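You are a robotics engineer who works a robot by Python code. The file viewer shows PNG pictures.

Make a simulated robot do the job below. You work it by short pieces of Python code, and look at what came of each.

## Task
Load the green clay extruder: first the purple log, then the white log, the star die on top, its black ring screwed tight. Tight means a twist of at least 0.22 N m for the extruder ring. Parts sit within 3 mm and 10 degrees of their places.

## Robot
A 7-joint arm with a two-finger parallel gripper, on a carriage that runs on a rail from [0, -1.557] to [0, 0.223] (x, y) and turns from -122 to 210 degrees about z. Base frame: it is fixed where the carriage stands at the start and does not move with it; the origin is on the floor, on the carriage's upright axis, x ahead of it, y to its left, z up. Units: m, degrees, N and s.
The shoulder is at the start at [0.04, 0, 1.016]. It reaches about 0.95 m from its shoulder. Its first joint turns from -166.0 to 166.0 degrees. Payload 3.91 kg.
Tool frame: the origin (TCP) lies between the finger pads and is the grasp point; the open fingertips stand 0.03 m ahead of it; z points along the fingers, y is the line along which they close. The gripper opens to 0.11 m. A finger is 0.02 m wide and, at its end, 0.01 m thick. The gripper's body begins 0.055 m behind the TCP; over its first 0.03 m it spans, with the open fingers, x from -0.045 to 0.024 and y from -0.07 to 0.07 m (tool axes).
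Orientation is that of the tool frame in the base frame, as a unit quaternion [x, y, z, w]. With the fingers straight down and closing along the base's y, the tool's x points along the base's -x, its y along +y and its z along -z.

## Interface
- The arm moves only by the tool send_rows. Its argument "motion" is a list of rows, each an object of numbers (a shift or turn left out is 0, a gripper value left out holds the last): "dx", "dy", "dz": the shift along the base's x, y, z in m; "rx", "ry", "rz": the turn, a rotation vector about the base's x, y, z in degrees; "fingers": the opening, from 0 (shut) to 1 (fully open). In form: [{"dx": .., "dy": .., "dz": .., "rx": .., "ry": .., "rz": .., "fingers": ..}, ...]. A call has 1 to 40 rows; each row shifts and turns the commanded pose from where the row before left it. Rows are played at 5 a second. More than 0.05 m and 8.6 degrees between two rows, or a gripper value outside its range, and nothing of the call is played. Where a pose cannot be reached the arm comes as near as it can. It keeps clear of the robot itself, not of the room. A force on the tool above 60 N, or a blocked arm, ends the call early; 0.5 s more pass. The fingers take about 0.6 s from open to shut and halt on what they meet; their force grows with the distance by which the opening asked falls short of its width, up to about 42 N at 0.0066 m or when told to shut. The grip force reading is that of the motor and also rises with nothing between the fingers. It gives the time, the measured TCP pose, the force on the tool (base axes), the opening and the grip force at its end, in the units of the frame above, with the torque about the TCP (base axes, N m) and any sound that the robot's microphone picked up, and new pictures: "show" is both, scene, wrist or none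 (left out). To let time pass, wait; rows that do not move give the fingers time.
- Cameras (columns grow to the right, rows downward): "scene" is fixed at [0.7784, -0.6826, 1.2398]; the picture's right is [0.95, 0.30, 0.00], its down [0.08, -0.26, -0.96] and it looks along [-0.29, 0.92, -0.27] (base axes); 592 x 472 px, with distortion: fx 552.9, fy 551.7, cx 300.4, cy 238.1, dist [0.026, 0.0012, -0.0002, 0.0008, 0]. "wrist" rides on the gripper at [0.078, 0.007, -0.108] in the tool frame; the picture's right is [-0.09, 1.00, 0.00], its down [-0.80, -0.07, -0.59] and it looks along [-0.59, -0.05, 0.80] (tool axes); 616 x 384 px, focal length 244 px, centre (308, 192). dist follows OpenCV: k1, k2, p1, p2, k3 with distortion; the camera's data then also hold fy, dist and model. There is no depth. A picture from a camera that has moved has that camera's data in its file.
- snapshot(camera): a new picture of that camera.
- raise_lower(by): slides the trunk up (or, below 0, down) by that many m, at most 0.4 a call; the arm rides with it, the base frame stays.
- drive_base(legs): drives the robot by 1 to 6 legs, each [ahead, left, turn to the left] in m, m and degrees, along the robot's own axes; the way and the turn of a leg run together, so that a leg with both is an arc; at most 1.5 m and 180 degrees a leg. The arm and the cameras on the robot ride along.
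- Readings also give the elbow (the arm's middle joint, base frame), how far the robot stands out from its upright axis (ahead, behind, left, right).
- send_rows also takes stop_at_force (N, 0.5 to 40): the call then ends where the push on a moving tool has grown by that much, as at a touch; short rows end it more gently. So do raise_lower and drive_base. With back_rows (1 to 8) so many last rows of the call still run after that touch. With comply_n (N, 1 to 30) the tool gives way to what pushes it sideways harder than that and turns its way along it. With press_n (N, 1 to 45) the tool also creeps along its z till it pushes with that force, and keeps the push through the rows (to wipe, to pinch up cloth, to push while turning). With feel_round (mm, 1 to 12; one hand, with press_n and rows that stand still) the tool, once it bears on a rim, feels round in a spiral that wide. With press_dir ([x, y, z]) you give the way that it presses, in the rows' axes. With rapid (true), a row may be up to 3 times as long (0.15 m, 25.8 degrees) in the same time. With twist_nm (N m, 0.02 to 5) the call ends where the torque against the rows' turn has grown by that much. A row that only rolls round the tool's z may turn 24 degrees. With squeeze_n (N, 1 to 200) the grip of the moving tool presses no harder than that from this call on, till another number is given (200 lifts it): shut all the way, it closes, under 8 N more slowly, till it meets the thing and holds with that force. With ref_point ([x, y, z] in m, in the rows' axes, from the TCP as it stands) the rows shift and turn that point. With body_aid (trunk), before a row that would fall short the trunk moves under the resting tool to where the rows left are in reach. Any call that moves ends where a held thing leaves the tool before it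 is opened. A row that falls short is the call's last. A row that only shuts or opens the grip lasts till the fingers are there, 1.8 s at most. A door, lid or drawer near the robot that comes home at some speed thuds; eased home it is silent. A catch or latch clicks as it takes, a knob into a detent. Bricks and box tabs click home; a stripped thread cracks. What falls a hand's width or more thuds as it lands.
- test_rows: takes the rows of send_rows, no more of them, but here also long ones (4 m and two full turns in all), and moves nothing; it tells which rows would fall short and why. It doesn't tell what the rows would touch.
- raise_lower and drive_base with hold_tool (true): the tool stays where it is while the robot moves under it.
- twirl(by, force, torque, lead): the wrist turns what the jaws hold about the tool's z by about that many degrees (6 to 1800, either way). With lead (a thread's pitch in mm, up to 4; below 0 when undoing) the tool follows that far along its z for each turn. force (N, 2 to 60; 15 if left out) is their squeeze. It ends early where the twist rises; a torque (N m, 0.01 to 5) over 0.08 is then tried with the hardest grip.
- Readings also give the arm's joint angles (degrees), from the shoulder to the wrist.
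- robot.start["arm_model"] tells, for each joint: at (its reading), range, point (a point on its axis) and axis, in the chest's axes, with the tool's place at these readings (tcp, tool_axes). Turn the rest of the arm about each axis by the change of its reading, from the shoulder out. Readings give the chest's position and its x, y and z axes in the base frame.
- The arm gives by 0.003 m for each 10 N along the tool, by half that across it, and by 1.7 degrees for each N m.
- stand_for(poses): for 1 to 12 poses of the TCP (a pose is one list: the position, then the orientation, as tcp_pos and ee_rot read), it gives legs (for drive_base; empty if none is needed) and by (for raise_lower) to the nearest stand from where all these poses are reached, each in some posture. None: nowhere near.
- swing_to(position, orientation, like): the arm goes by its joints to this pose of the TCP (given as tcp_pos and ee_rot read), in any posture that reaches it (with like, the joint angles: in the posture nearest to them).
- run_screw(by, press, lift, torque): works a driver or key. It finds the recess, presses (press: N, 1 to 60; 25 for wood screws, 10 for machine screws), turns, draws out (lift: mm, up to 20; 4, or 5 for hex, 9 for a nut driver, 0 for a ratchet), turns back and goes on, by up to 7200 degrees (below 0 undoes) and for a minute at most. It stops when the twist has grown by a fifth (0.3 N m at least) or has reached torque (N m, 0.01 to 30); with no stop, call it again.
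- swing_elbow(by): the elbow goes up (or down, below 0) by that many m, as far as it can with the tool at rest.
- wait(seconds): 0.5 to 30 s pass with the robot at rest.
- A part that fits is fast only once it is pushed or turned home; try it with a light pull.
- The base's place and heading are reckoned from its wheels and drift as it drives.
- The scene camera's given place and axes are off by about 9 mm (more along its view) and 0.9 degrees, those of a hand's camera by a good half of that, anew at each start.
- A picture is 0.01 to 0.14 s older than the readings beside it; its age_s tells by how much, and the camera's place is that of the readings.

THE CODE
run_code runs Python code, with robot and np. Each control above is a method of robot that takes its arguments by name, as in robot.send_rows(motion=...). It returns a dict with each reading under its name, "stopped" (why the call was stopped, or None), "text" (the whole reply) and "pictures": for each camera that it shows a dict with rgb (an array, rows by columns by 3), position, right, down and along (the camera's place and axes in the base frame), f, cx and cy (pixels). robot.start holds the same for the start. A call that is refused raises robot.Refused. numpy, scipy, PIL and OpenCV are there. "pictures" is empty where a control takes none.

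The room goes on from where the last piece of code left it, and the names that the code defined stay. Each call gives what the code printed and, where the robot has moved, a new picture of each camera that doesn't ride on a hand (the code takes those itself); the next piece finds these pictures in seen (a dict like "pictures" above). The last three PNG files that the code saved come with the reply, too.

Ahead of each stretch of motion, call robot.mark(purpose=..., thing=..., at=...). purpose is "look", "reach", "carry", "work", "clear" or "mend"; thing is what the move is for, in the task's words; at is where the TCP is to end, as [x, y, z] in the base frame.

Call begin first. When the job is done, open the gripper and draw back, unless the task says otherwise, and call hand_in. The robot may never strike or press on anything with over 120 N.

Request:
begin()

```text
The code runs in /workdir/runs/start0.
t: 0.0
tcp_pos: [0.4286, 0.1767, 1.1658]
ee_rot: [0.0, 1.0, 0.0, 0.0]
wrist_force: [1.1, 0.8, -0.2]
ft_torque: [0.01, -0.02, -0.04]
gripper_width: 0.1099
grasp_force: 0.1
joint angles: [-31.9, 4.2, -7.9, 95.1, 0.6, 80.7, 24.0]
elbow: [0.0973, 0.0307, 1.3928]
trunk travel left (down, up): [-0.461, 0.129]
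robot x, y, heading: [-0.0037, 0.0015, 0.1]
stands out: [0.48, 0.209, 0.433, 1.767]
chest position: [0.0007, 0.0009, 1.0164]
chest axes: [[1.0, 0.0, 0.0], [0.0, 1.0, 0.0], [0.0, 0.0, 1.0]]
at 0 s; pictures: scene
```

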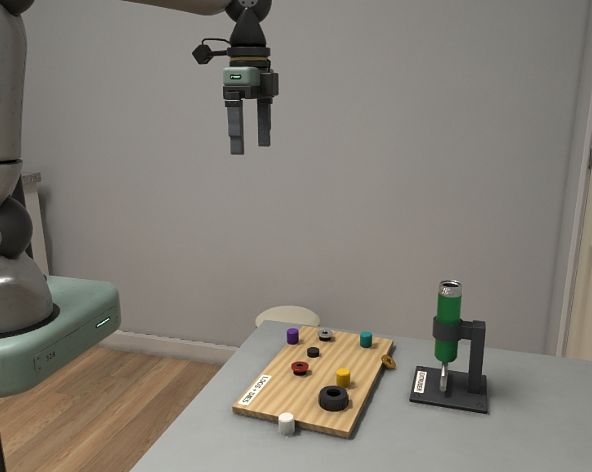

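```python
from PIL import Image
import cv2
print(robot.start.keys())
print(robot.start['arm_model'])
s=robot.snapshot(camera='scene'); w=robot.snapshot(camera='wrist')
print(s['text']); 
S=s['pictures']['scene']; W=w['pictures']['wrist']
print({k:v for k,v in S.items() if k!='rgb'}); print({k:v for k,v in W.items() if k!='rgb'})
def crop(P,box,sc,name):
    im=Image.fromarray(P['rgb']).crop(box); im=im.resize((int(im.width*sc),int(im.height*sc)),Image.BICUBIC); im.save(name)
crop(S,(220,260,520,460),4,'a.png')
crop(W,(0,0,616,384),2,'b.png')
```

```text
dict_keys(['stopped', 'text', 't', 'tcp_pos', 'ee_rot', 'wrist_force', 'ft_torque', 'gripper_width', 'grasp_force', 'joint angles', 'elbow', 'trunk travel left (down, up)', 'robot x, y, heading', 'stands out', 'chest position', 'chest axes', 'pictures', 'arm_model'])
{'at': [-31.93, 4.24, -7.88, 95.09, 0.59, 80.7, 23.97], 'range': [[-164.0, 164.0], [-84.0, 118.0], [-147.0, 147.0], [2.0, 147.0], [-164.0, 164.0], [-115.0, 115.0], [-172.0, 172.0]], 'point': [[0.04, 0.0, -0.16], [0.04, 0.0, 0.0], [0.0472, 0.0045, 0.1137], [0.0983, 0.0302, 0.3762], [0.2076, 0.0792, 0.3949], [0.4284, 0.1774, 0.3554], [0.4284, 0.1774, 0.2854]], 'axis': [[0.0, 0.0, -1.0], [-0.5289, 0.8487, 0.0], [0.0628, 0.0391, 0.9973], [-0.4078, 0.913, -0.0102], [0.9018, 0.4009, -0.1615], [-0.4063, 0.9138, 0.0001], [0.0, 0.0001, -1.0]], 'slides': [False, False, False, False, False, False, False], 'tcp': [0.4284, 0.1774, 0.1504], 'tool_axes': [[-1.0, 0.0001, 0.0], [0.0001, 1.0, 0.0001], [0.0, 0.0001, -1.0]]}
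taken
{'position': array([ 0.7784, -0.6826,  1.2398]), 'right': array([0.953, 0.303, 0.   ]), 'down': array([ 0.0822, -0.2585, -0.9625]), 'along': array([-0.2916,  0.9173, -0.2712]), 'f': 552.9, 'cx': 300.4, 'cy': 238.1, 'fy': 551.7, 'dist': array([ 0.026 ,  0.0012, -0.0002,  0.0008,  0.    ]), 'model': 'radial', 'age_s': 0.09}
{'position': array([0.3507, 0.1838, 1.2755]), 'right': array([8.770e-02, 9.961e-01, 3.000e-04]), 'down': array([ 0.8004, -0.0706,  0.5954]), 'along': array([ 0.5931, -0.0521, -0.8035]), 'f': 244.5, 'cx': 308.0, 'cy': 192.0, 'age_s': 0.036}
at 0 s; pictures: a.png, b.png
```

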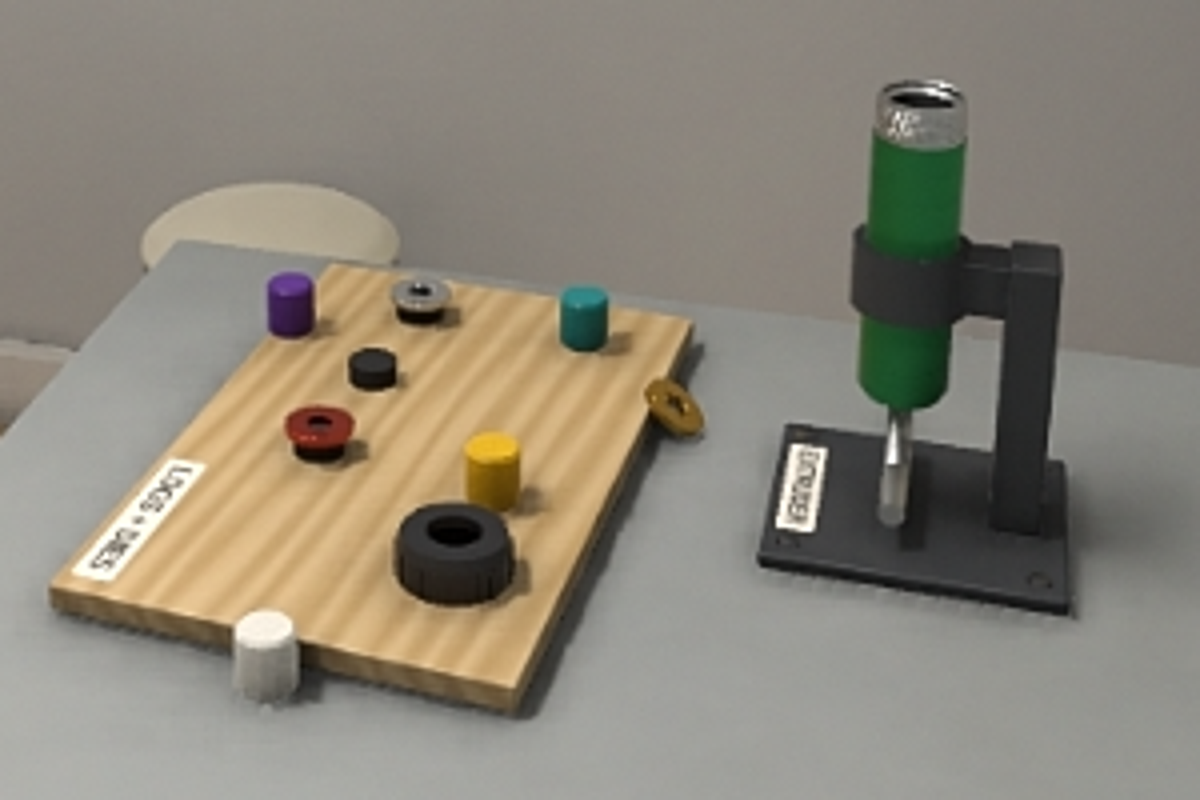

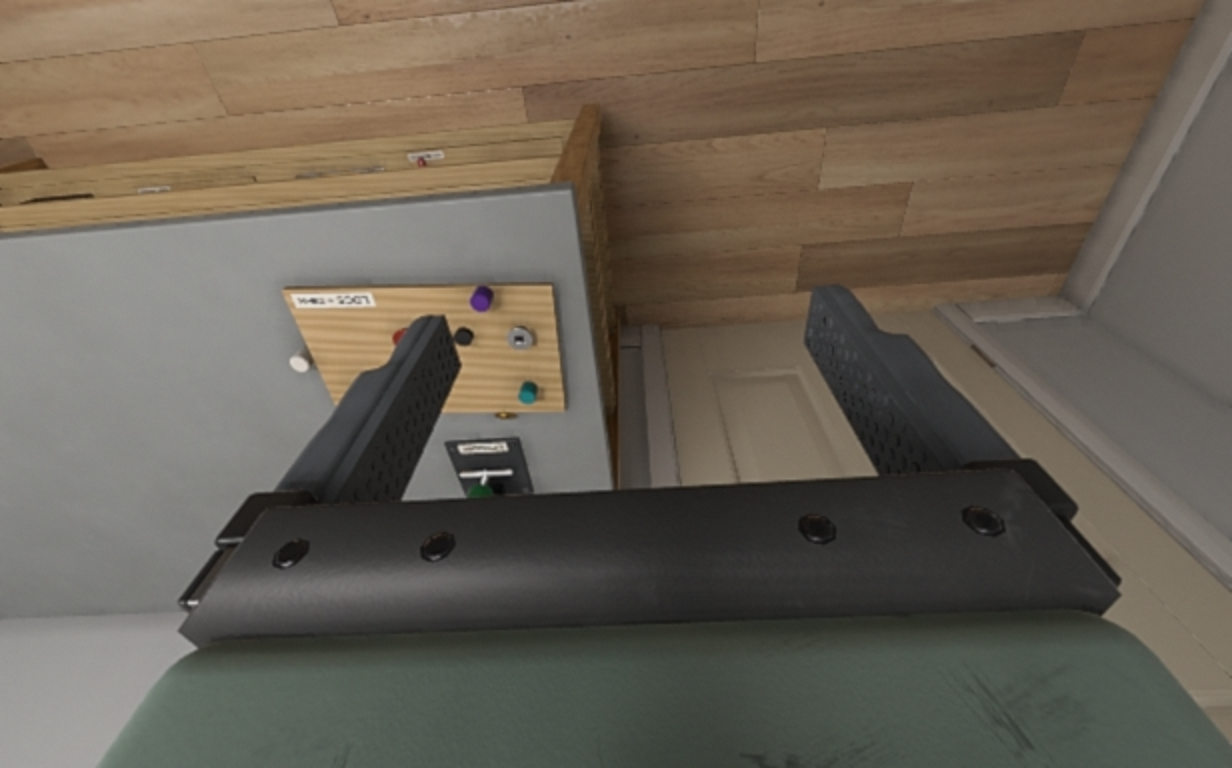

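```python
from scipy.spatial.transform import Rotation as Rot
def snap(cam,n=6):
    Ps=[robot.snapshot(camera=cam)['pictures'][cam] for i in range(n)]
    P=dict(Ps[-1]); P['rgb']=np.clip(np.mean([p['rgb'].astype(float) for p in Ps],0)+.5,0,255).astype(np.uint8); return P
def ray(P,u,v):
    fy=P.get('fy',P['f'])
    if 'dist' in P:
        K=np.array([[P['f'],0,P['cx']],[0,fy,P['cy']],[0,0,1.]])
        x,y=cv2.undistortPoints(np.array([[[u,v]]],float),K,np.array(P['dist'],float))[0,0]
    else: x,y=(u-P['cx'])/P['f'],(v-P['cy'])/fy
    d=np.array(P['right'])*x+np.array(P['down'])*y+np.array(P['along']); return np.array(P['position']),d/np.linalg.norm(d)
def proj(P,X):
    d=np.array(X)-P['position']; z=d@P['along']; x=d@P['right']/z; y=d@P['down']/z
    if 'dist' in P:
        k1,k2,p1,p2,k3=P['dist']; r=x*x+y*y; g=1+k1*r+k2*r*r
        x,y=x*g+2*p1*x*y+p2*(r+2*x*x), y*g+p1*(r+2*y*y)+2*p2*x*y
    return np.array([P['cx']+P['f']*x,P['cy']+P.get('fy',P['f'])*y]).T
def tri(obs):
    A=np.zeros((3,3));b=np.zeros(3);R=[]
    for P,u,v in obs:
        o,d=ray(P,u,v);M=np.eye(3)-np.outer(d,d);A+=M;b+=M@o;R.append((o,M))
    X=np.linalg.solve(A,b);return X,[np.linalg.norm(M@(X-o)) for o,M in R]
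def onz(P,u,v,z):
    o,d=ray(P,u,v);return o+d*(z-o[2])/d[2]
from PIL import ImageDraw
def crop(P,box,sc,name,grid=10,pts=None,gamma=1):
    a=P['rgb']
    if gamma!=1: a=(255*(a/255.)**gamma).astype(np.uint8)
    im=Image.fromarray(a).crop(box); im=im.resize((int(im.width*sc),int(im.height*sc)),Image.BICUBIC)
    d=ImageDraw.Draw(im)
    if grid:
        for u in range(-(-box[0]//grid)*grid,box[2],grid):
            x=(u-box[0]+.5)*sc; d.line([x,0,x,8],fill='yellow'); d.text((x+2,8),str(u),fill='yellow')
        for v in range(-(-box[1]//grid)*grid,box[3],grid):
            y=(v-box[1]+.5)*sc; d.line([0,y,8,y],fill='yellow'); d.text((10,y-4),str(v),fill='yellow')
    if pts is not None:
        for u,v in pts:
            x=(u-box[0]+.5)*sc;y=(v-box[1]+.5)*sc; d.ellipse([x-1.5,y-1.5,x+1.5,y+1.5],fill='red')
    im.save(name)
np.set_printoptions(precision=4,suppress=True)
S0=snap('scene',10);W0=snap('wrist',10)
crop(S0,(270,315,410,445),8,'a.png')
crop(W0,(130,130,300,260),7,'b.png')
crop(S0,(400,270,500,420),7,'c.png')
```

```text
at 0 s; pictures: a.png, b.png, c.png
```

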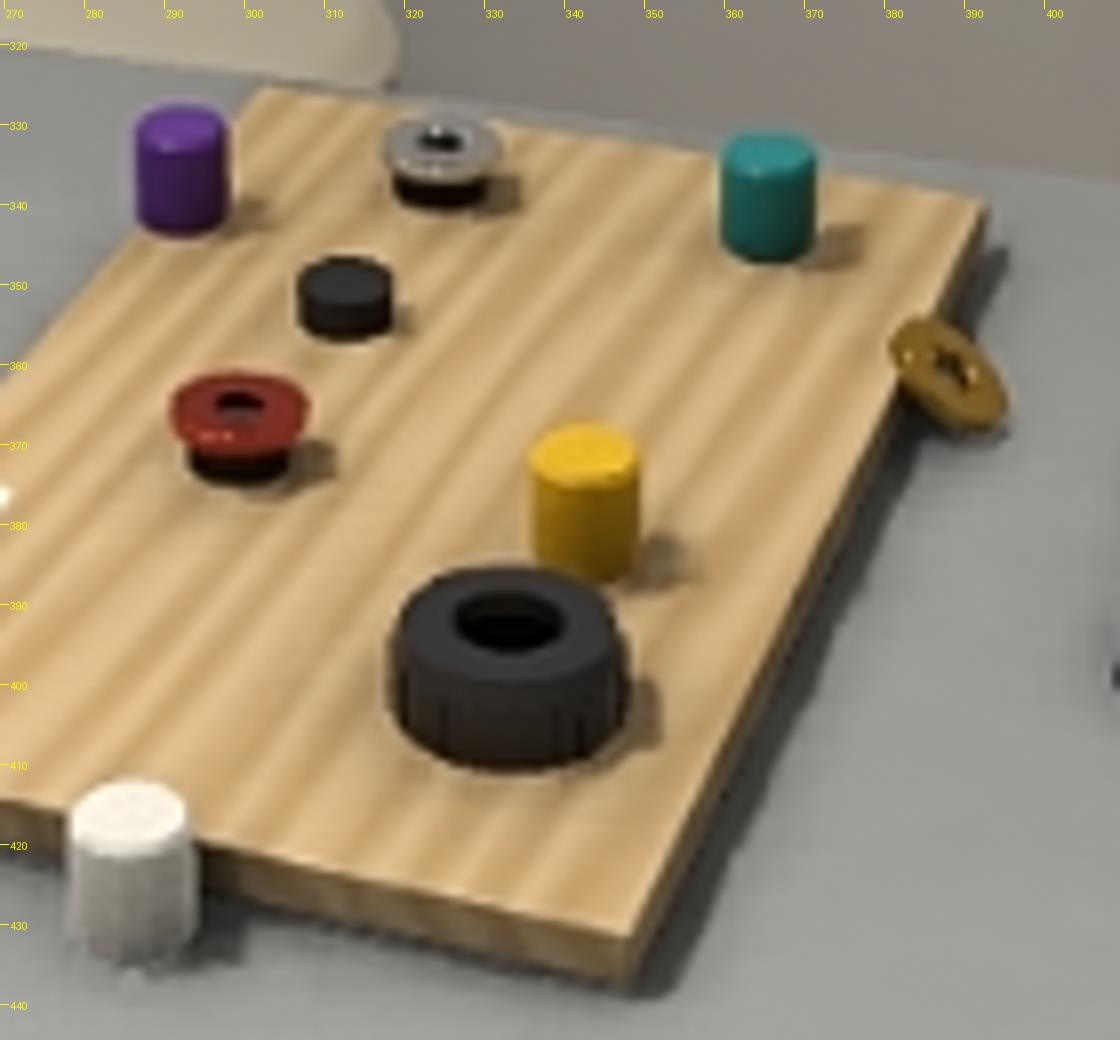

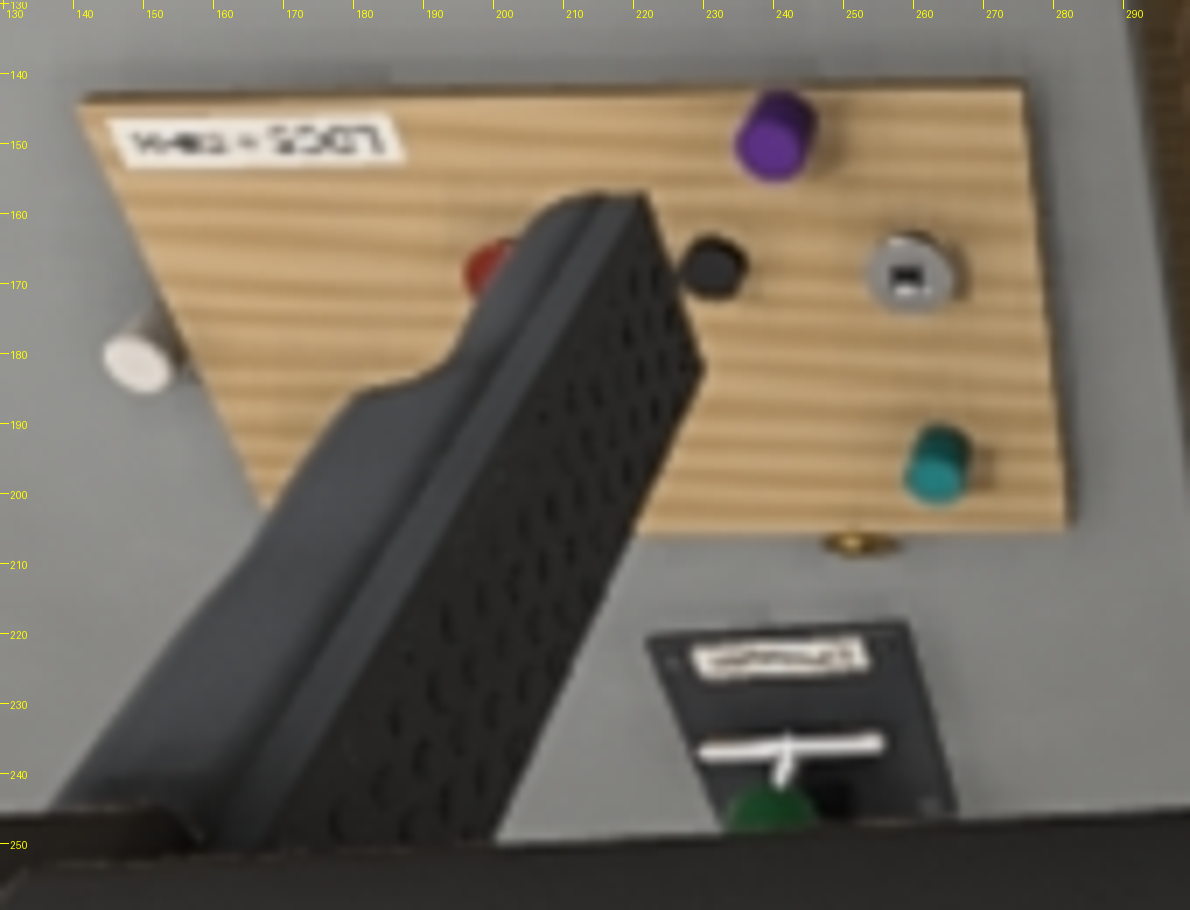

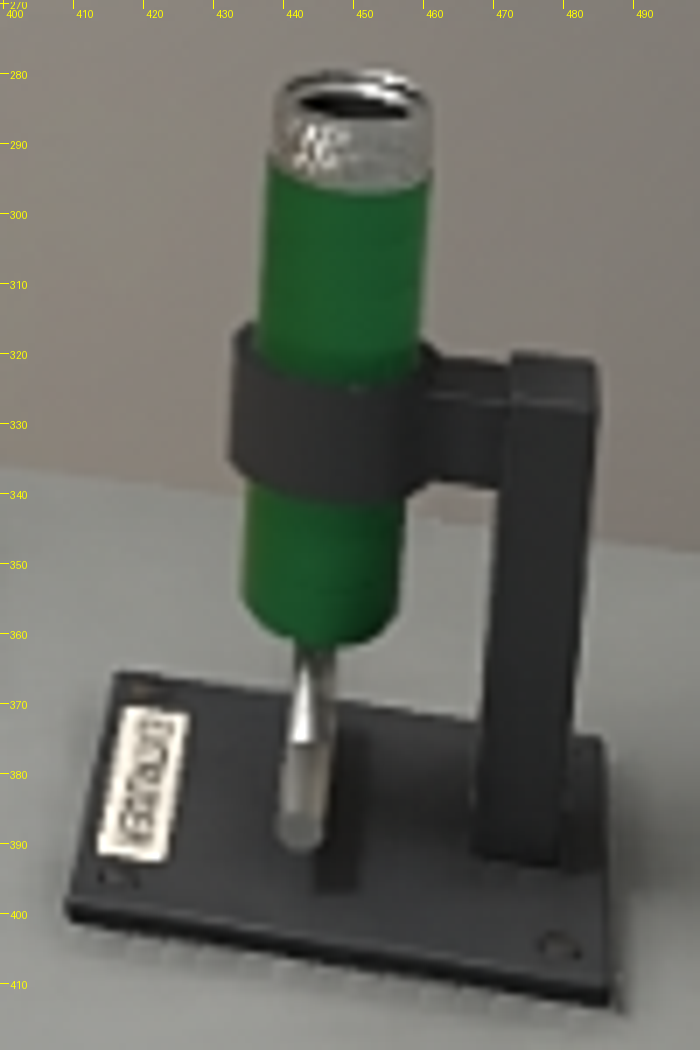

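```python
pairs={'purple top':((292,330.2),(239.7,150.3)),'white top':((285.5,416.5),(149.2,181.4)),'teal top':((365.5,333.4),(263.2,197.6)),
'grey':((324.5,332.4),(259.4,168.7)),'peg':((312.5,349.5),(231.2,168)),'brass':((388,361),(252.5,207.2)),
'b_far_l':((302,325.3),(275.8,142.2)),'b_far_r':((392.6,339.5),(282,204.8)),'b_near_l':((232.7,406.5),(140.3,144.3)),
'base_fl':((416,365.5),(259,218.6)),'base_nl':((409,398),(221.7,221))}
for k,(a,b) in pairs.items():
    X,e=tri([(S0,*a),(W0,*b)]);print(k,X,np.round(e,4))
crop(S0,(225,340,400,460),6,'a.png')
```

```text
purple top [0.5368 0.0439 0.8803] [0.0026 0.0026]
white top [ 0.5946 -0.1568  0.87  ] [0.0013 0.0013]
teal top [0.6445 0.0654 0.8815] [0.0027 0.0027]
grey [0.5813 0.0688 0.8724] [0.0032 0.0032]
peg [0.5777 0.0143 0.8691] [0.0025 0.0025]
brass [0.6844 0.0303 0.8607] [0.0028 0.0028]
b_far_l [0.5342 0.1067 0.8611] [0.004 0.004]
b_far_r [0.6811 0.0966 0.8629] [0.0032 0.0032]
b_near_l [ 0.5207 -0.1425  0.8597] [0.0004 0.0004]
base_fl [0.7227 0.0364 0.857 ] [0.0027 0.0027]
base_nl [ 0.7232 -0.0516  0.8571] [0.0021 0.0021]
at 0 s; pictures: a.png
```

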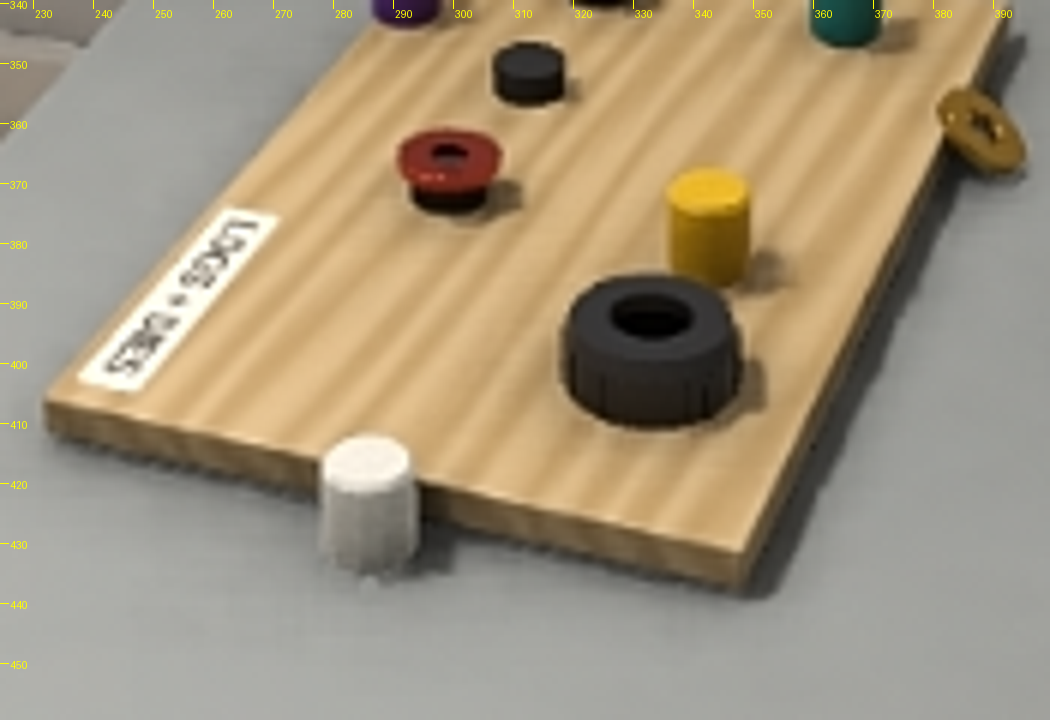

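```python
for p in [(416,365.5),(409,398),(486.5,411),(485.5,375)]: print(onz(S0,*p,0.857))
print(tri([(S0,442.3,388.3),(W0,229.5,237)]))
o,d=ray(S0,449.7,283.3)
for y in (-0.02,-0.01,0): print(o+d*(y-o[1])/d[1])
print('ring',onz(S0,333,392.3,0.879), 'red',onz(S0,299.3,365.3,0.872),'yellow',onz(S0,342.4,370.8,0.881))
q=[0,1,0,0]
poses=[[0.537,0.044,0.90]+q,[0.595,-0.157,0.89]+q,[0.684,0.03,0.882]+q,[0.765,-0.01,1.06]+q,[0.765,-0.01,1.01]+q,[0.64,-0.1,0.89]+q]
print(robot.stand_for(poses=poses)['text'])
for z in (1.02,1.05,1.08):
  print(robot.test_rows(motion=[dict(dx=0.765-0.4286,dy=-0.01-0.1767,dz=z-1.1658)])['text'])
crop(S0,(180,0,300,165),6,'a.png',gamma=0.7,pts=[proj(S0,[0.4286,0.1767+s*0.055,1.1658-0.03]) for s in (-1,1)])
```

```text
[0.7209 0.0327 0.857 ]
[ 0.7217 -0.054   0.857 ]
[ 0.8138 -0.0538  0.857 ]
[0.813  0.0353 0.857 ]
(array([ 0.7622, -0.0402,  0.8717]), [np.float64(0.002211078333563104), np.float64(0.002211078333563078)])
[ 0.7593 -0.02    1.0027]
[ 0.759  -0.01    0.9991]
[0.7587 0.     0.9955]
ring [ 0.6362 -0.1056  0.879 ] red [ 0.5735 -0.0429  0.872 ] yellow [ 0.6358 -0.0553  0.881 ]
legs: None
by: None
would fall short: row 1 (row 1: the arm is stretched; short by 0.015 m and 0.0 degrees; the last pose is in reach with the trunk moved by 0.05 m; with body_aid the robot looks for a place from which the rows are in reach)
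would fall short: row 1 (row 1: the arm is stretched; short by 0.027 m and 0.0 degrees; the last pose is in reach with the trunk moved by 0.1 m; with body_aid the robot looks for a place from which the rows are in reach)
would fall short: row 1 (row 1: the arm is stretched; short by 0.04 m and 0.0 degrees; the last pose is in reach with the trunk moved by 0.1 m; with body_aid the robot looks for a place from which the rows are in reach)
at 0 s; pictures: scene, a.png
```

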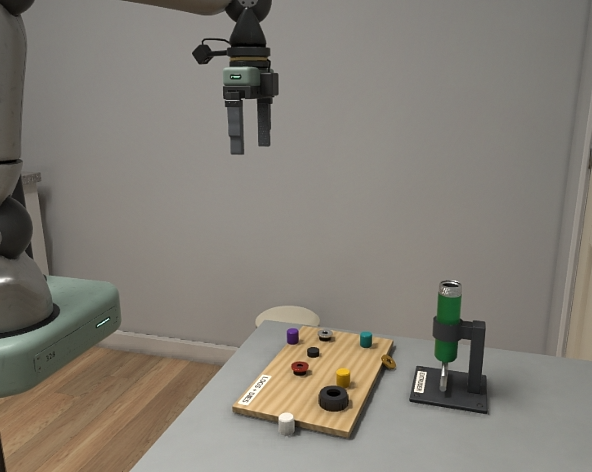

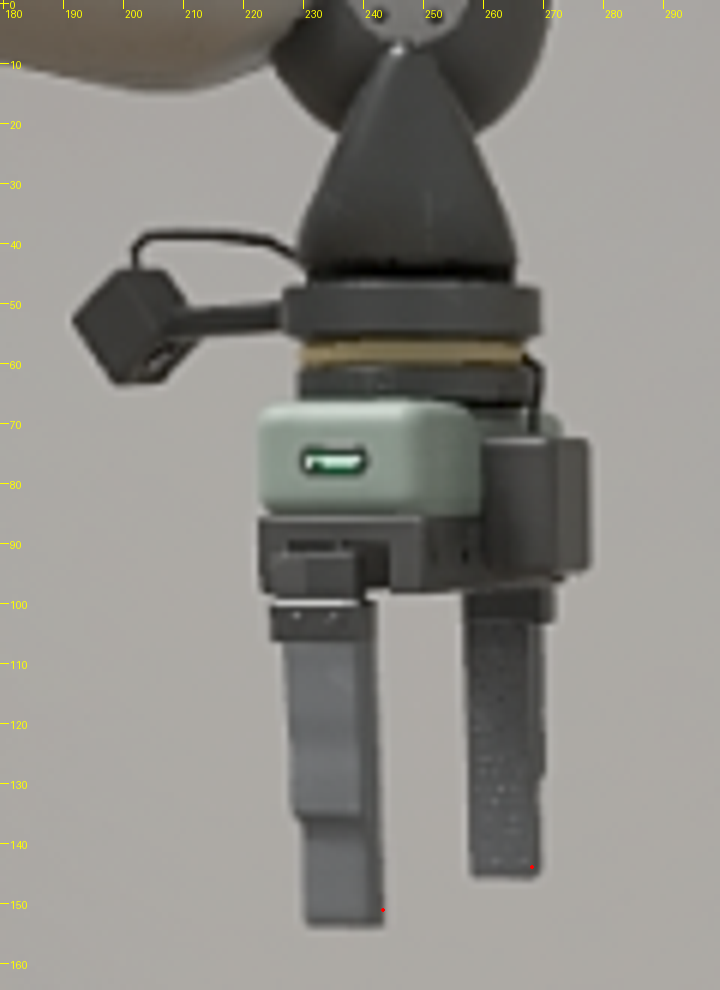

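```python
views=[]
last=None
def show(r):
    global last
    last=r
    print({k:(np.round(r[k],4).tolist() if k!='stopped' else r[k]) for k in ['stopped','t','tcp_pos','ee_rot','wrist_force','ft_torque','gripper_width','grasp_force','joint angles'] if k in r})
    ex=[l for l in r['text'].split('\n') if l.split(':')[0] not in ('t','tcp_pos','ee_rot','wrist_force','ft_torque','gripper_width','grasp_force','joint angles','elbow','trunk travel left (down, up)','robot x, y, heading','stands out','chest position','chest axes')]
    if ex: print(ex)
    return r
W0['tcp']=np.array(robot.start['tcp_pos']);W0['q']=np.array(robot.start['ee_rot'])
robot.mark(purpose='reach',thing='purple log',at=[0.537,0.044,0.902])
r=show(robot.raise_lower(by=0.12,hold_tool=True)); print(r['text'])
p=np.array(r['tcp_pos'])
for z in (1.01,1.05,1.08):
  print(robot.test_rows(motion=[dict(dx=0.77-p[0],dy=-0.01-p[1],dz=z-p[2])])['text'])
```

```text
{'stopped': None, 't': 2.3, 'tcp_pos': [0.4284, 0.1766, 1.1653], 'ee_rot': [0.0, 1.0, 0.0, 0.0], 'wrist_force': [-0.3, -0.2, 0.2], 'ft_torque': [-0.01, -0.01, -0.01], 'gripper_width': 0.1099, 'grasp_force': 0.0, 'joint angles': [-31.8, 8.1, -8.0, 109.6, 1.3, 62.4, 23.3]}
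t: 2.3
tcp_pos: [0.4284, 0.1766, 1.1653]
ee_rot: [0.0, 1.0, 0.0, 0.0]
wrist_force: [-0.3, -0.2, 0.2]
ft_torque: [-0.01, -0.01, -0.01]
gripper_width: 0.1099
grasp_force: 0.0
joint angles: [-31.8, 8.1, -8.0, 109.6, 1.3, 62.4, 23.3]
elbow: [0.1181, 0.0438, 1.5025]
trunk travel left (down, up): [-0.581, 0.009]
robot x, y, heading: [-0.0037, 0.0015, 0.1]
stands out: [0.482, 0.209, 0.433, 1.767]
chest position: [0.0004, 0.0006, 1.1328]
chest axes: [[1.0, 0.0, 0.0], [0.0, 1.0, 0.0], [0.0, 0.0, 1.0]]
every row is in reach
every row is in reach
every row is in reach
at 2 s; pictures: scene
```

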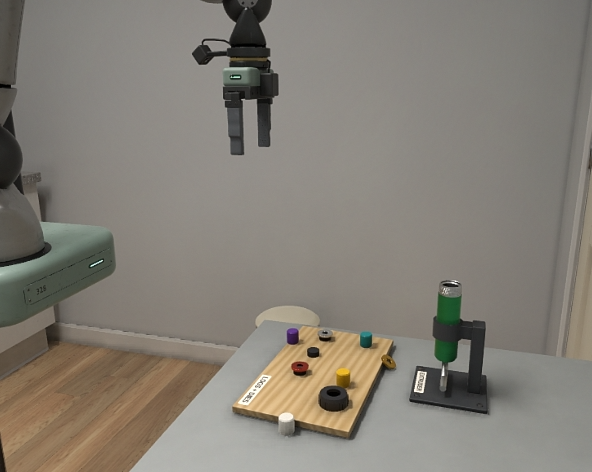

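```python
QD=np.array([0,1.,0,0])
def cur(): return np.array(last['tcp_pos'],float),Rot.from_quat(last['ee_rot'])
def rows_to(wps,step=0.04,ang=8,start=None,f0=None):
    p,R=start if start else cur(); rows=[]
    if f0 is None: f0=last['gripper_width']/0.11
    for w in wps:
        P=np.array(w['p'],float); Q=w.get('R',R)
        rv=(Q*R.inv()).as_rotvec(degrees=True); d=P-p
        n=max(1,int(np.ceil(np.linalg.norm(d)/w.get('step',step))),int(np.ceil(np.linalg.norm(rv)/ang)))
        for i in range(n):
            row=dict(zip(['dx','dy','dz','rx','ry','rz'],[float(x) for x in np.r_[d/n,rv/n]]))
            if 'f' in w: row['fingers']=float(np.clip(f0+(w['f']-f0)*(i+1)/n,0,1))
            rows.append(row)
        if 'f' in w: f0=w['f']
        p,R=P,Q
    return rows
RD=Rot.from_quat(QD)
def go(wps,**k):
    return show(robot.send_rows(motion=rows_to(wps),**k))
Ws={0:W0};Ss={0:S0};S0['tcp']=W0['tcp'];S0['q']=W0['q']
def look(n=6):
    i=max(Ws)+1
    for D,c in ((Ws,'wrist'),(Ss,'scene')):
        P=snap(c,n);P['tcp']=np.array(last['tcp_pos']);P['q']=np.array(last['ee_rot']);P['gw']=last['gripper_width'];D[i]=P
    print('view',i, 'cam off',Rot.from_quat(Ws[i]['q']).inv().apply(Ws[i]['position']-Ws[i]['tcp']));return Ws[i],Ss[i]
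go([dict(p=[0.535,0.044,1.03],R=RD)])
W,S=look()
crop(W,(130,60,420,280),4,'a.png',grid=20)
```

```text
{'stopped': None, 't': 4.0, 'tcp_pos': [0.5339, 0.0446, 1.0318], 'ee_rot': [0.0, 1.0, 0.001, -0.001], 'wrist_force': [-0.6, -0.4, -0.4], 'ft_torque': [0.01, -0.01, -0.02], 'gripper_width': 0.1099, 'grasp_force': 0.1, 'joint angles': [-14.2, 27.6, -11.4, 105.6, 7.3, 47.6, -0.9]}
["joints allow a turn about the tool's z of: [220.0, -230.0]"]
view 1 cam off [ 0.078   0.0067 -0.1087]
at 4 s; pictures: scene, a.png
```

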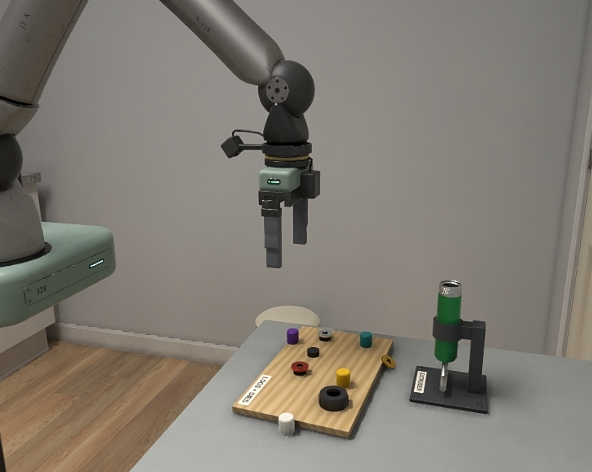

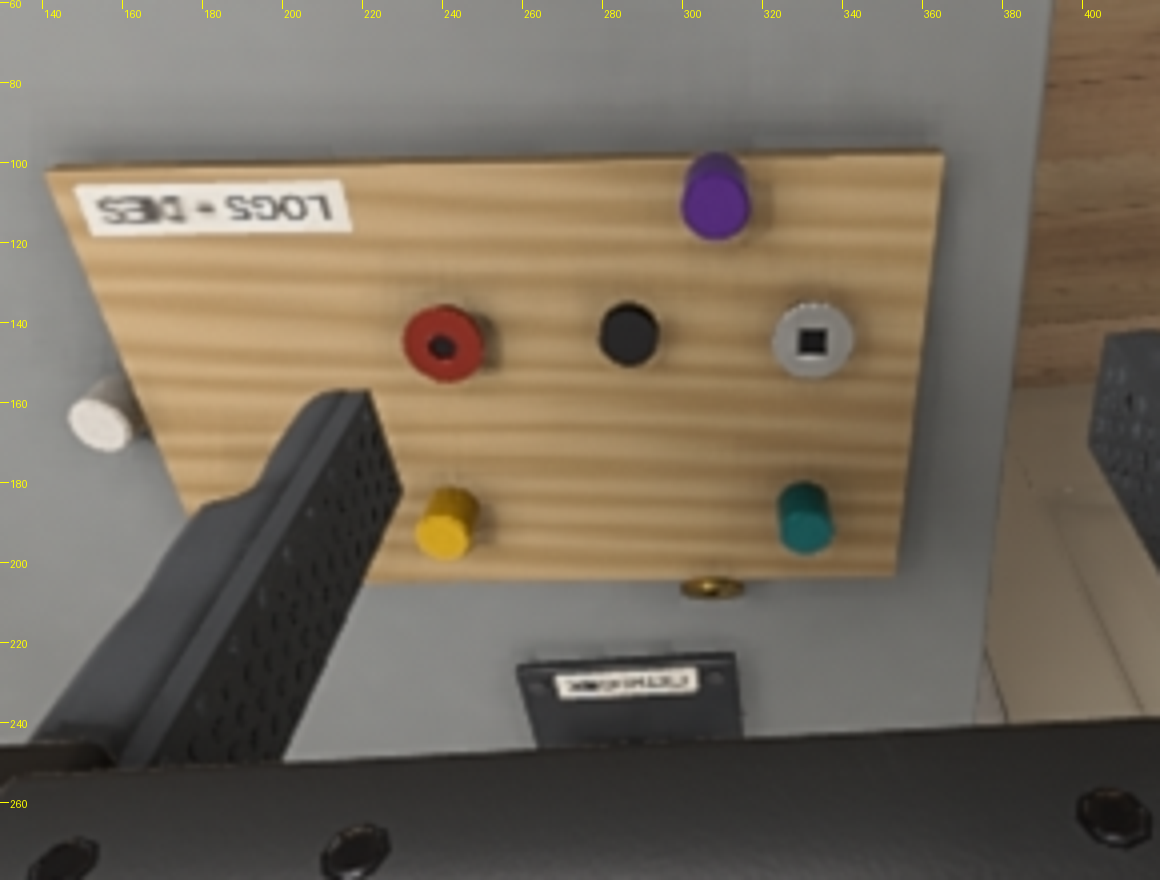

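```python
def tiles(items,name,half=14,sc=10,cols=4,gamma=1):
    ims=[]
    for it in items:
        P,u,v=it[:3];u0,v0=int(round(u))-half,int(round(v))-half
        crop(P,(u0,v0,u0+2*half,v0+2*half),sc,'/tmp/t.png',grid=5,pts=[(u,v)],gamma=gamma);ims.append(Image.open('/tmp/t.png').copy())
    w=2*half*sc;rows=-(-len(ims)//cols);out=Image.new('RGB',(cols*(w+4),rows*(w+4)))
    for i,im in enumerate(ims): out.paste(im,((i%cols)*(w+4),(i//cols)*(w+4)))
    out.save(name)
o1={'purple':(308,111),'white':(154,165),'teal':(330.5,191.5),'yellow':(240.2,193.3),'grey':(332.3,144.6),'red':(239.8,145.6),'peg':(286.3,144.2),
'b_far_l':(365.4,98),'b_far_r':(353,203),'b_near_l':(140.7,102.2),'base_fl':(313,223.3),'base_nl':(258.3,226)}
tiles([(W,*v) for v in o1.values()],'a.png')
fw={'Lp':(221.5,157),'Lm':(230,182),'Rp':(405.5,143.5),'Rm':(401.5,170.5)}
tiles([(W,*v) for v in fw.values()]+[(W0,*v) for v in fw.values()],'b.png',gamma=0.7)
crop(S,(255,195,320,275),12,'c.png',grid=5,gamma=.7)
```

```text
at 4 s; pictures: t.png, b.png, c.png
```

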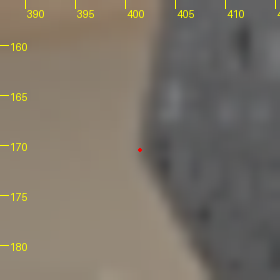

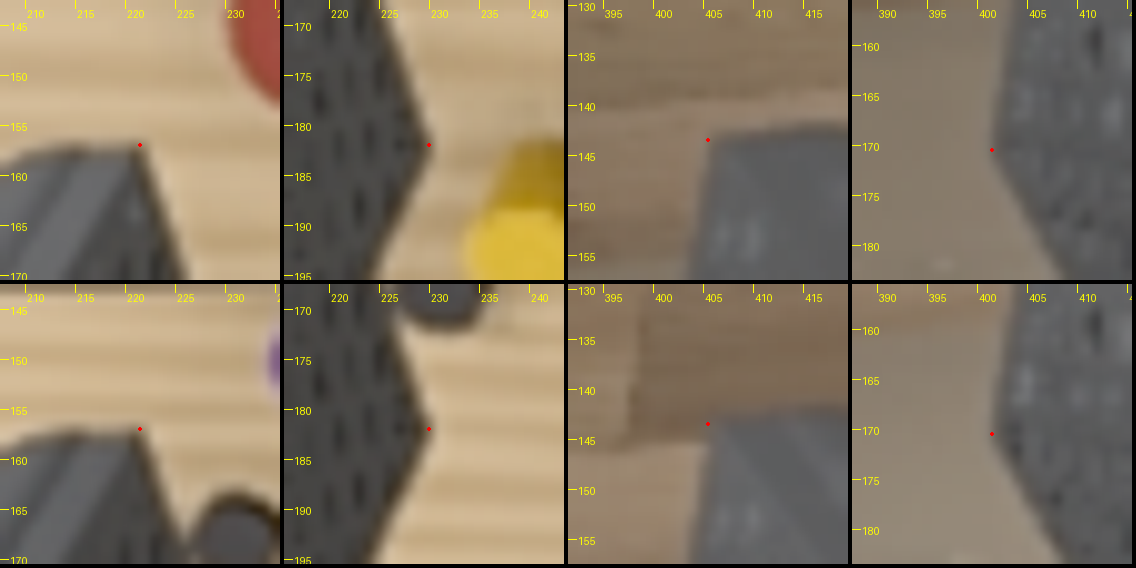

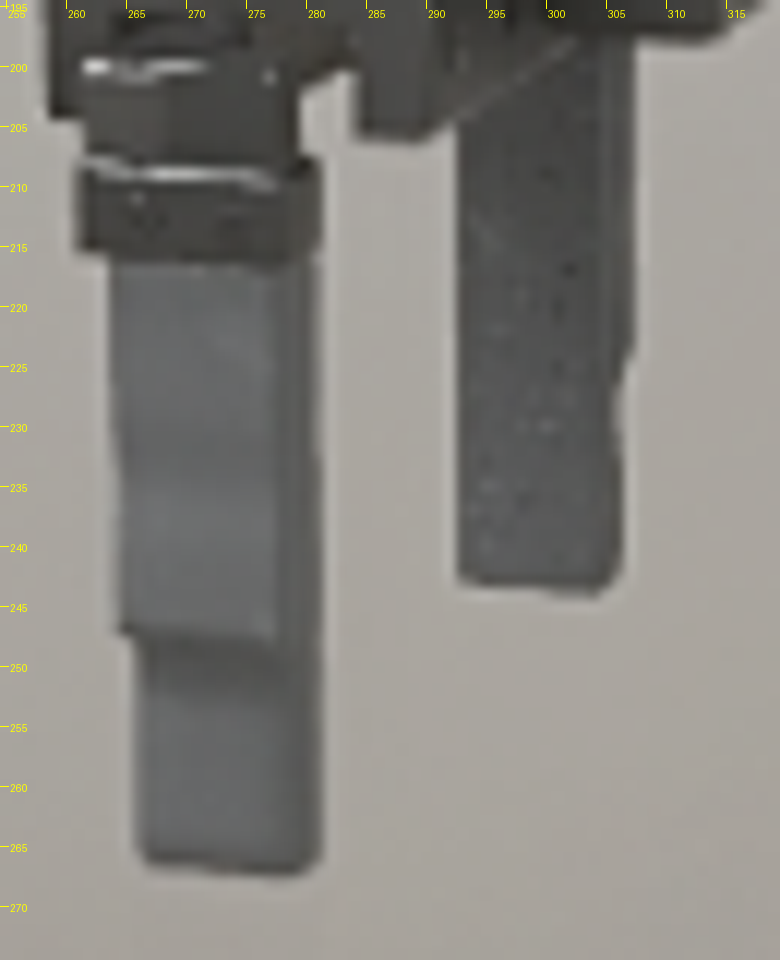

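```python
import io
def cropim(P,box,sc,grid=10,pts=None,gamma=1):
    b=io.BytesIO(); b.name='x.png'; crop(P,box,sc,b,grid,pts,gamma); b.seek(0); return Image.open(b).copy()
def tiles(items,name,half=14,sc=10,cols=4,gamma=1):
    ims=[]
    for it in items:
        P,u,v=it[:3];u0,v0=int(round(u))-half,int(round(v))-half
        ims.append(cropim(P,(u0,v0,u0+2*half,v0+2*half),sc,grid=5 if sc>=8 else 10,pts=it[3] if len(it)>3 else [(u,v)],gamma=gamma))
    w=2*half*sc;rows=-(-len(ims)//cols);out=Image.new('RGB',(cols*(w+4),rows*(w+4)))
    for i,im in enumerate(ims): out.paste(im,((i%cols)*(w+4),(i//cols)*(w+4)))
    out.save(name)
from scipy.optimize import least_squares
OFF=np.array([0.078,0.007,-0.108])
def Rc(P): 
    M=np.array([P['right'],P['down'],P['along']]).T; U,_,V=np.linalg.svd(M); return U@V
RTC=RD.inv().as_matrix()@Rc(W0)
def toolpose(Wp):
    Rt=Rc(Wp)@RTC.T; return Wp['position']-Rt@OFF,Rt
def corr(P,c):
    Q=dict(P);R=Rc(P);Q['position']=P['position']+R@c[:3];R2=R@Rot.from_rotvec(c[3:6]).as_matrix()
    Q['right'],Q['down'],Q['along']=R2.T;return Q
obsW={0:{k.replace(' top',''):v[1] for k,v in pairs.items() if k!='brass'},1:dict(o1)}
obsS={k.replace(' top',''):v[0] for k,v in pairs.items() if k!='brass'}
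obsS.update(red=(299.3,365.2),yellow=(342.4,370.8))
FT={'Lp':[0.01,-0.055,0.03],'Lm':[-0.01,-0.055,0.03],'Rp':[0.01,0.055,0.03],'Rm':[-0.01,0.055,0.03]}
t,Rt=toolpose(W0)
for k in FT: print(k,proj(W0,t+Rt@FT[k]),fw[k])
t,Rt=toolpose(W)
for k in FT: print(k,proj(S,t+Rt@FT[k]))
tiles([(W,*v) for v in o1.values()],'a.png')
tiles([(W0,*v) for v in obsW[0].values()],'b.png')
tiles([(S0,*v) for v in obsS.values()],'c.png')
```

```text
Lp [219.6061 155.0176] (221.5, 157)
Lm [228.4896 181.19  ] (230, 182)
Rp [396.3461 140.8242] (405.5, 143.5)
Rm [392.4905 168.9793] (401.5, 170.5)
Lp [271.8603 262.8067]
Lm [285.7062 264.2347]
Rp [296.7355 241.4433]
Rm [309.1095 242.5557]
at 4 s; pictures: a.png, b.png, c.png
```

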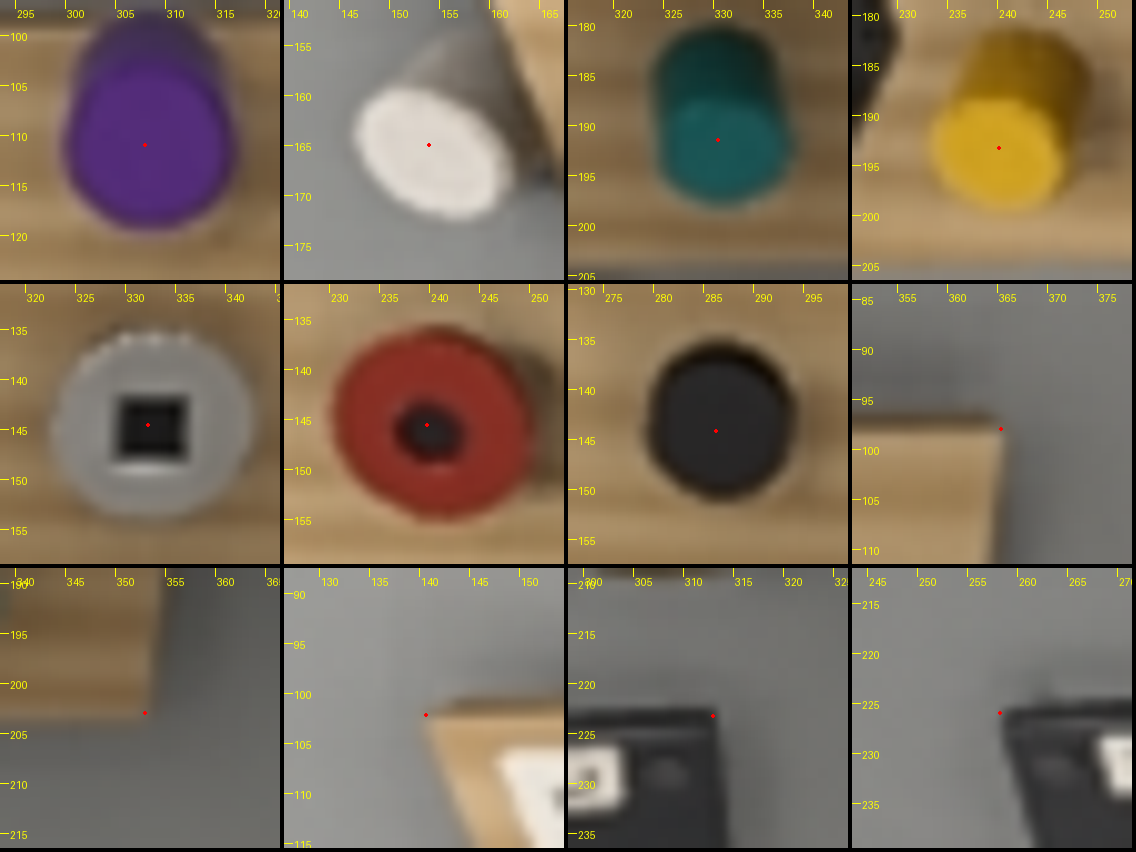

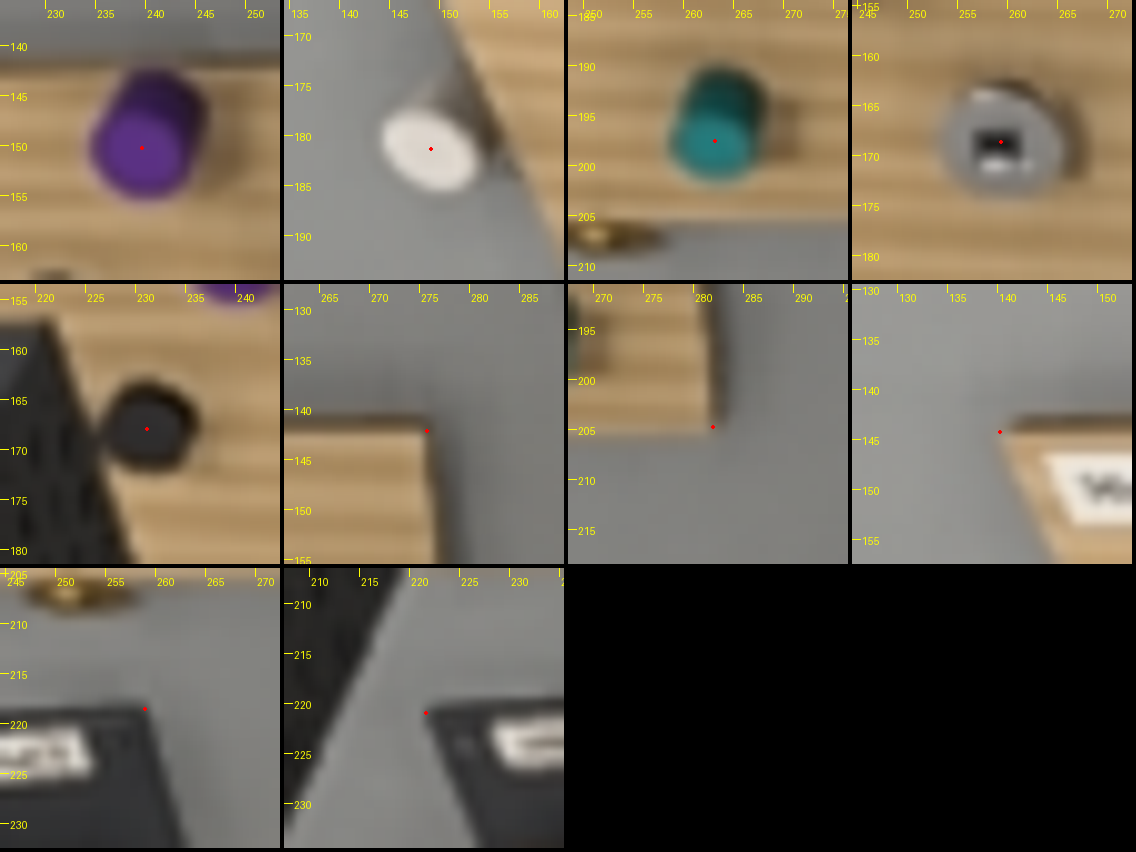

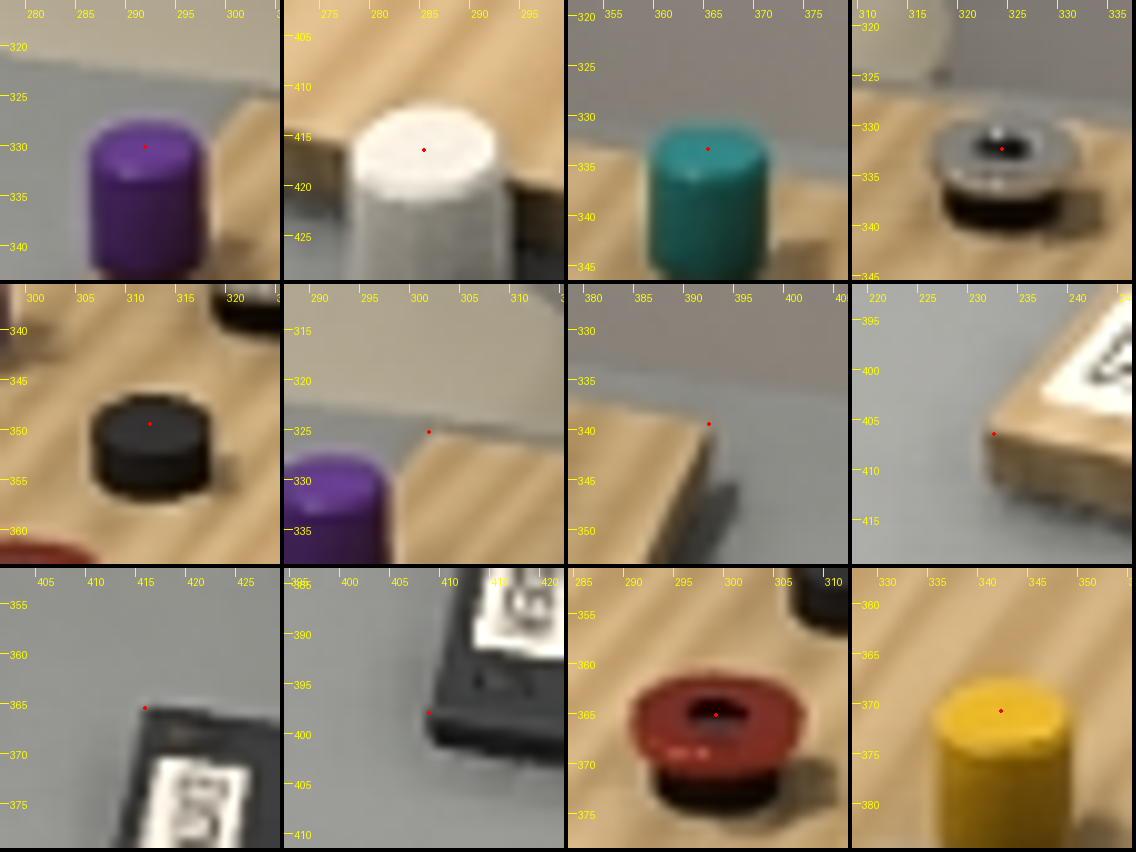

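```python
obsW[1].update(purple=(308.3,111.0),white=(154.4,165.6),teal=(330.7,192.6),yellow=(240.1,193.7),grey=(332.6,145.1),red=(240.1,145.9),peg=(286.4,144.1),b_far_r=(353.3,203.3),base_fl=(313.2,224.3),base_nl=(258.2,227.3))
obsW[0].update(b_far_r=(281.7,205.2),base_fl=(258.8,219.2),base_nl=(221.6,221.6))
obsS.update(b_near_l=(232.2,406.2),peg=(312.6,349.8))
fS={0:{'Rp':(257.6,145.3),'Rm':(268.7,145.6),'Lm':(243.3,153.2)},1:{'Rp':(292.5,243.2),'Rm':(304.7,244.2),'Lm':(281.2,266.7)}}
PT={}
def bundle(verbose=True):
    global cw,cs,PT,fg
    names=sorted({k for o in obsW.values() for k in o}|set(obsS))
    names=[k for k in names if sum(k in o for o in obsW.values())+(k in obsS)>=2]
    X0=[tri([(Ws[i],*o[k]) for i,o in obsW.items() if k in o]+([(S0,*obsS[k])] if k in obsS else []))[0] for k in names]
    vi=sorted(obsW)
    def res(x,lab=False):
        cw,cs,fg=x[:6],x[6:12],x[12:15];dv=x[15:15+6*len(vi)].reshape(-1,6);X=dict(zip(names,x[15+6*len(vi):].reshape(-1,3)));r=[];L=[]
        def add(l,v): r.append(np.atleast_1d(v));L.append(l)
        add('cw',cw/np.r_[.003,.003,.005,[.006]*3]);add('cs',cs/np.r_[.006,.006,.01,[.01]*3]);add('fg',fg/np.array([.0005,.0005,.001]))
        add('dv',(dv/np.r_[[.0004]*3,[.001]*3]).ravel())
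        Sc=corr(S0,cs)
        for j,i in enumerate(vi):
            C=corr(Ws[i],cw+dv[j])
            for k,uv in obsW[i].items():
                if k in X: add((i,k),(proj(C,X[k])-uv)/.4)
        for k,uv in obsS.items():
            if k in X: add(('S',k),(proj(Sc,X[k])-uv)/.4)
        F={k:np.array(v)+np.sign(v)*fg for k,v in FT.items()}
        t,Rt=toolpose(W0);C=corr(W0,cw)
        for k in F: add(('fw',k),(proj(C,t+Rt@F[k])-fw[k])/.4)
        for i,o in fS.items():
            t,Rt=toolpose(Ws[i])
            for k,uv in o.items(): add(('fS',i,k),(proj(Sc,t+Rt@F[k])-uv)/.6)
        for grp in (['b_far_l','b_far_r','b_near_l','b_near_r'],['purple','teal','yellow'],['red','grey']):
            g=[X[k][2] for k in grp if k in X]; add('lev',(np.array(g)-np.mean(g))/.0004)
        return (r,L) if lab else np.concatenate(r)
    x0=np.r_[np.zeros(15+6*len(vi)),np.ravel(X0)]
    s=least_squares(res,x0,x_scale=1e-3,loss='soft_l1',f_scale=1.5);x=s.x
    cov=np.linalg.inv(s.jac.T@s.jac);sd=np.sqrt(np.diag(cov))
    cw,cs,fg=x[:6],x[6:12],x[12:15];PT=dict(zip(names,x[15+6*len(vi):].reshape(-1,3)))
    print('cost',s.cost,'n',len(s.fun)-len(x));print('cw',cw,sd[:6]);print('cs',cs,sd[6:12]);print('fg',fg)
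    for k,e in zip(names,sd[15+6*len(vi):].reshape(-1,3)): print(k,PT[k],e)
    r,L=res(x,True)
    for a,l in zip(r,L):
        if np.abs(a).max()>2: print('  big',l,np.round(a,1))
bundle()
```

```text
cost 16.409779426859593 n 60
cw [-0.0029 -0.0019  0.0034 -0.0029 -0.0014 -0.0058] [0.0006 0.0008 0.0013 0.003  0.0033 0.002 ]
cs [-0.0014 -0.005  -0.0092 -0.0027  0.0097  0.0105] [0.0028 0.0028 0.0035 0.0031 0.0032 0.0028]
fg [-0.0005  0.001  -0.0001]
b_far_l [0.5377 0.1039 0.8621] [0.0007 0.0009 0.0015]
b_far_r [0.6858 0.0941 0.8621] [0.0012 0.0011 0.0015]
b_near_l [ 0.5219 -0.143   0.8621] [0.0008 0.0012 0.0014]
base_fl [0.7278 0.0331 0.8565] [0.0013 0.0012 0.0016]
base_nl [ 0.7274 -0.0549  0.8569] [0.0012 0.0012 0.0016]
grey [0.5851 0.0661 0.8733] [0.0008 0.0009 0.0014]
peg [0.5811 0.0118 0.87  ] [0.0008 0.0009 0.0015]
purple [0.5401 0.0414 0.882 ] [0.0007 0.0008 0.0014]
red [ 0.5775 -0.0426  0.8733] [0.0008 0.001  0.0014]
teal [0.6487 0.0619 0.8818] [0.001  0.001  0.0014]
white [ 0.5963 -0.1579  0.871 ] [0.0009 0.0013 0.0015]
yellow [ 0.6406 -0.0565  0.8821] [0.0009 0.0011 0.0014]
at 4 s; pictures: none, as the robot has not moved
```

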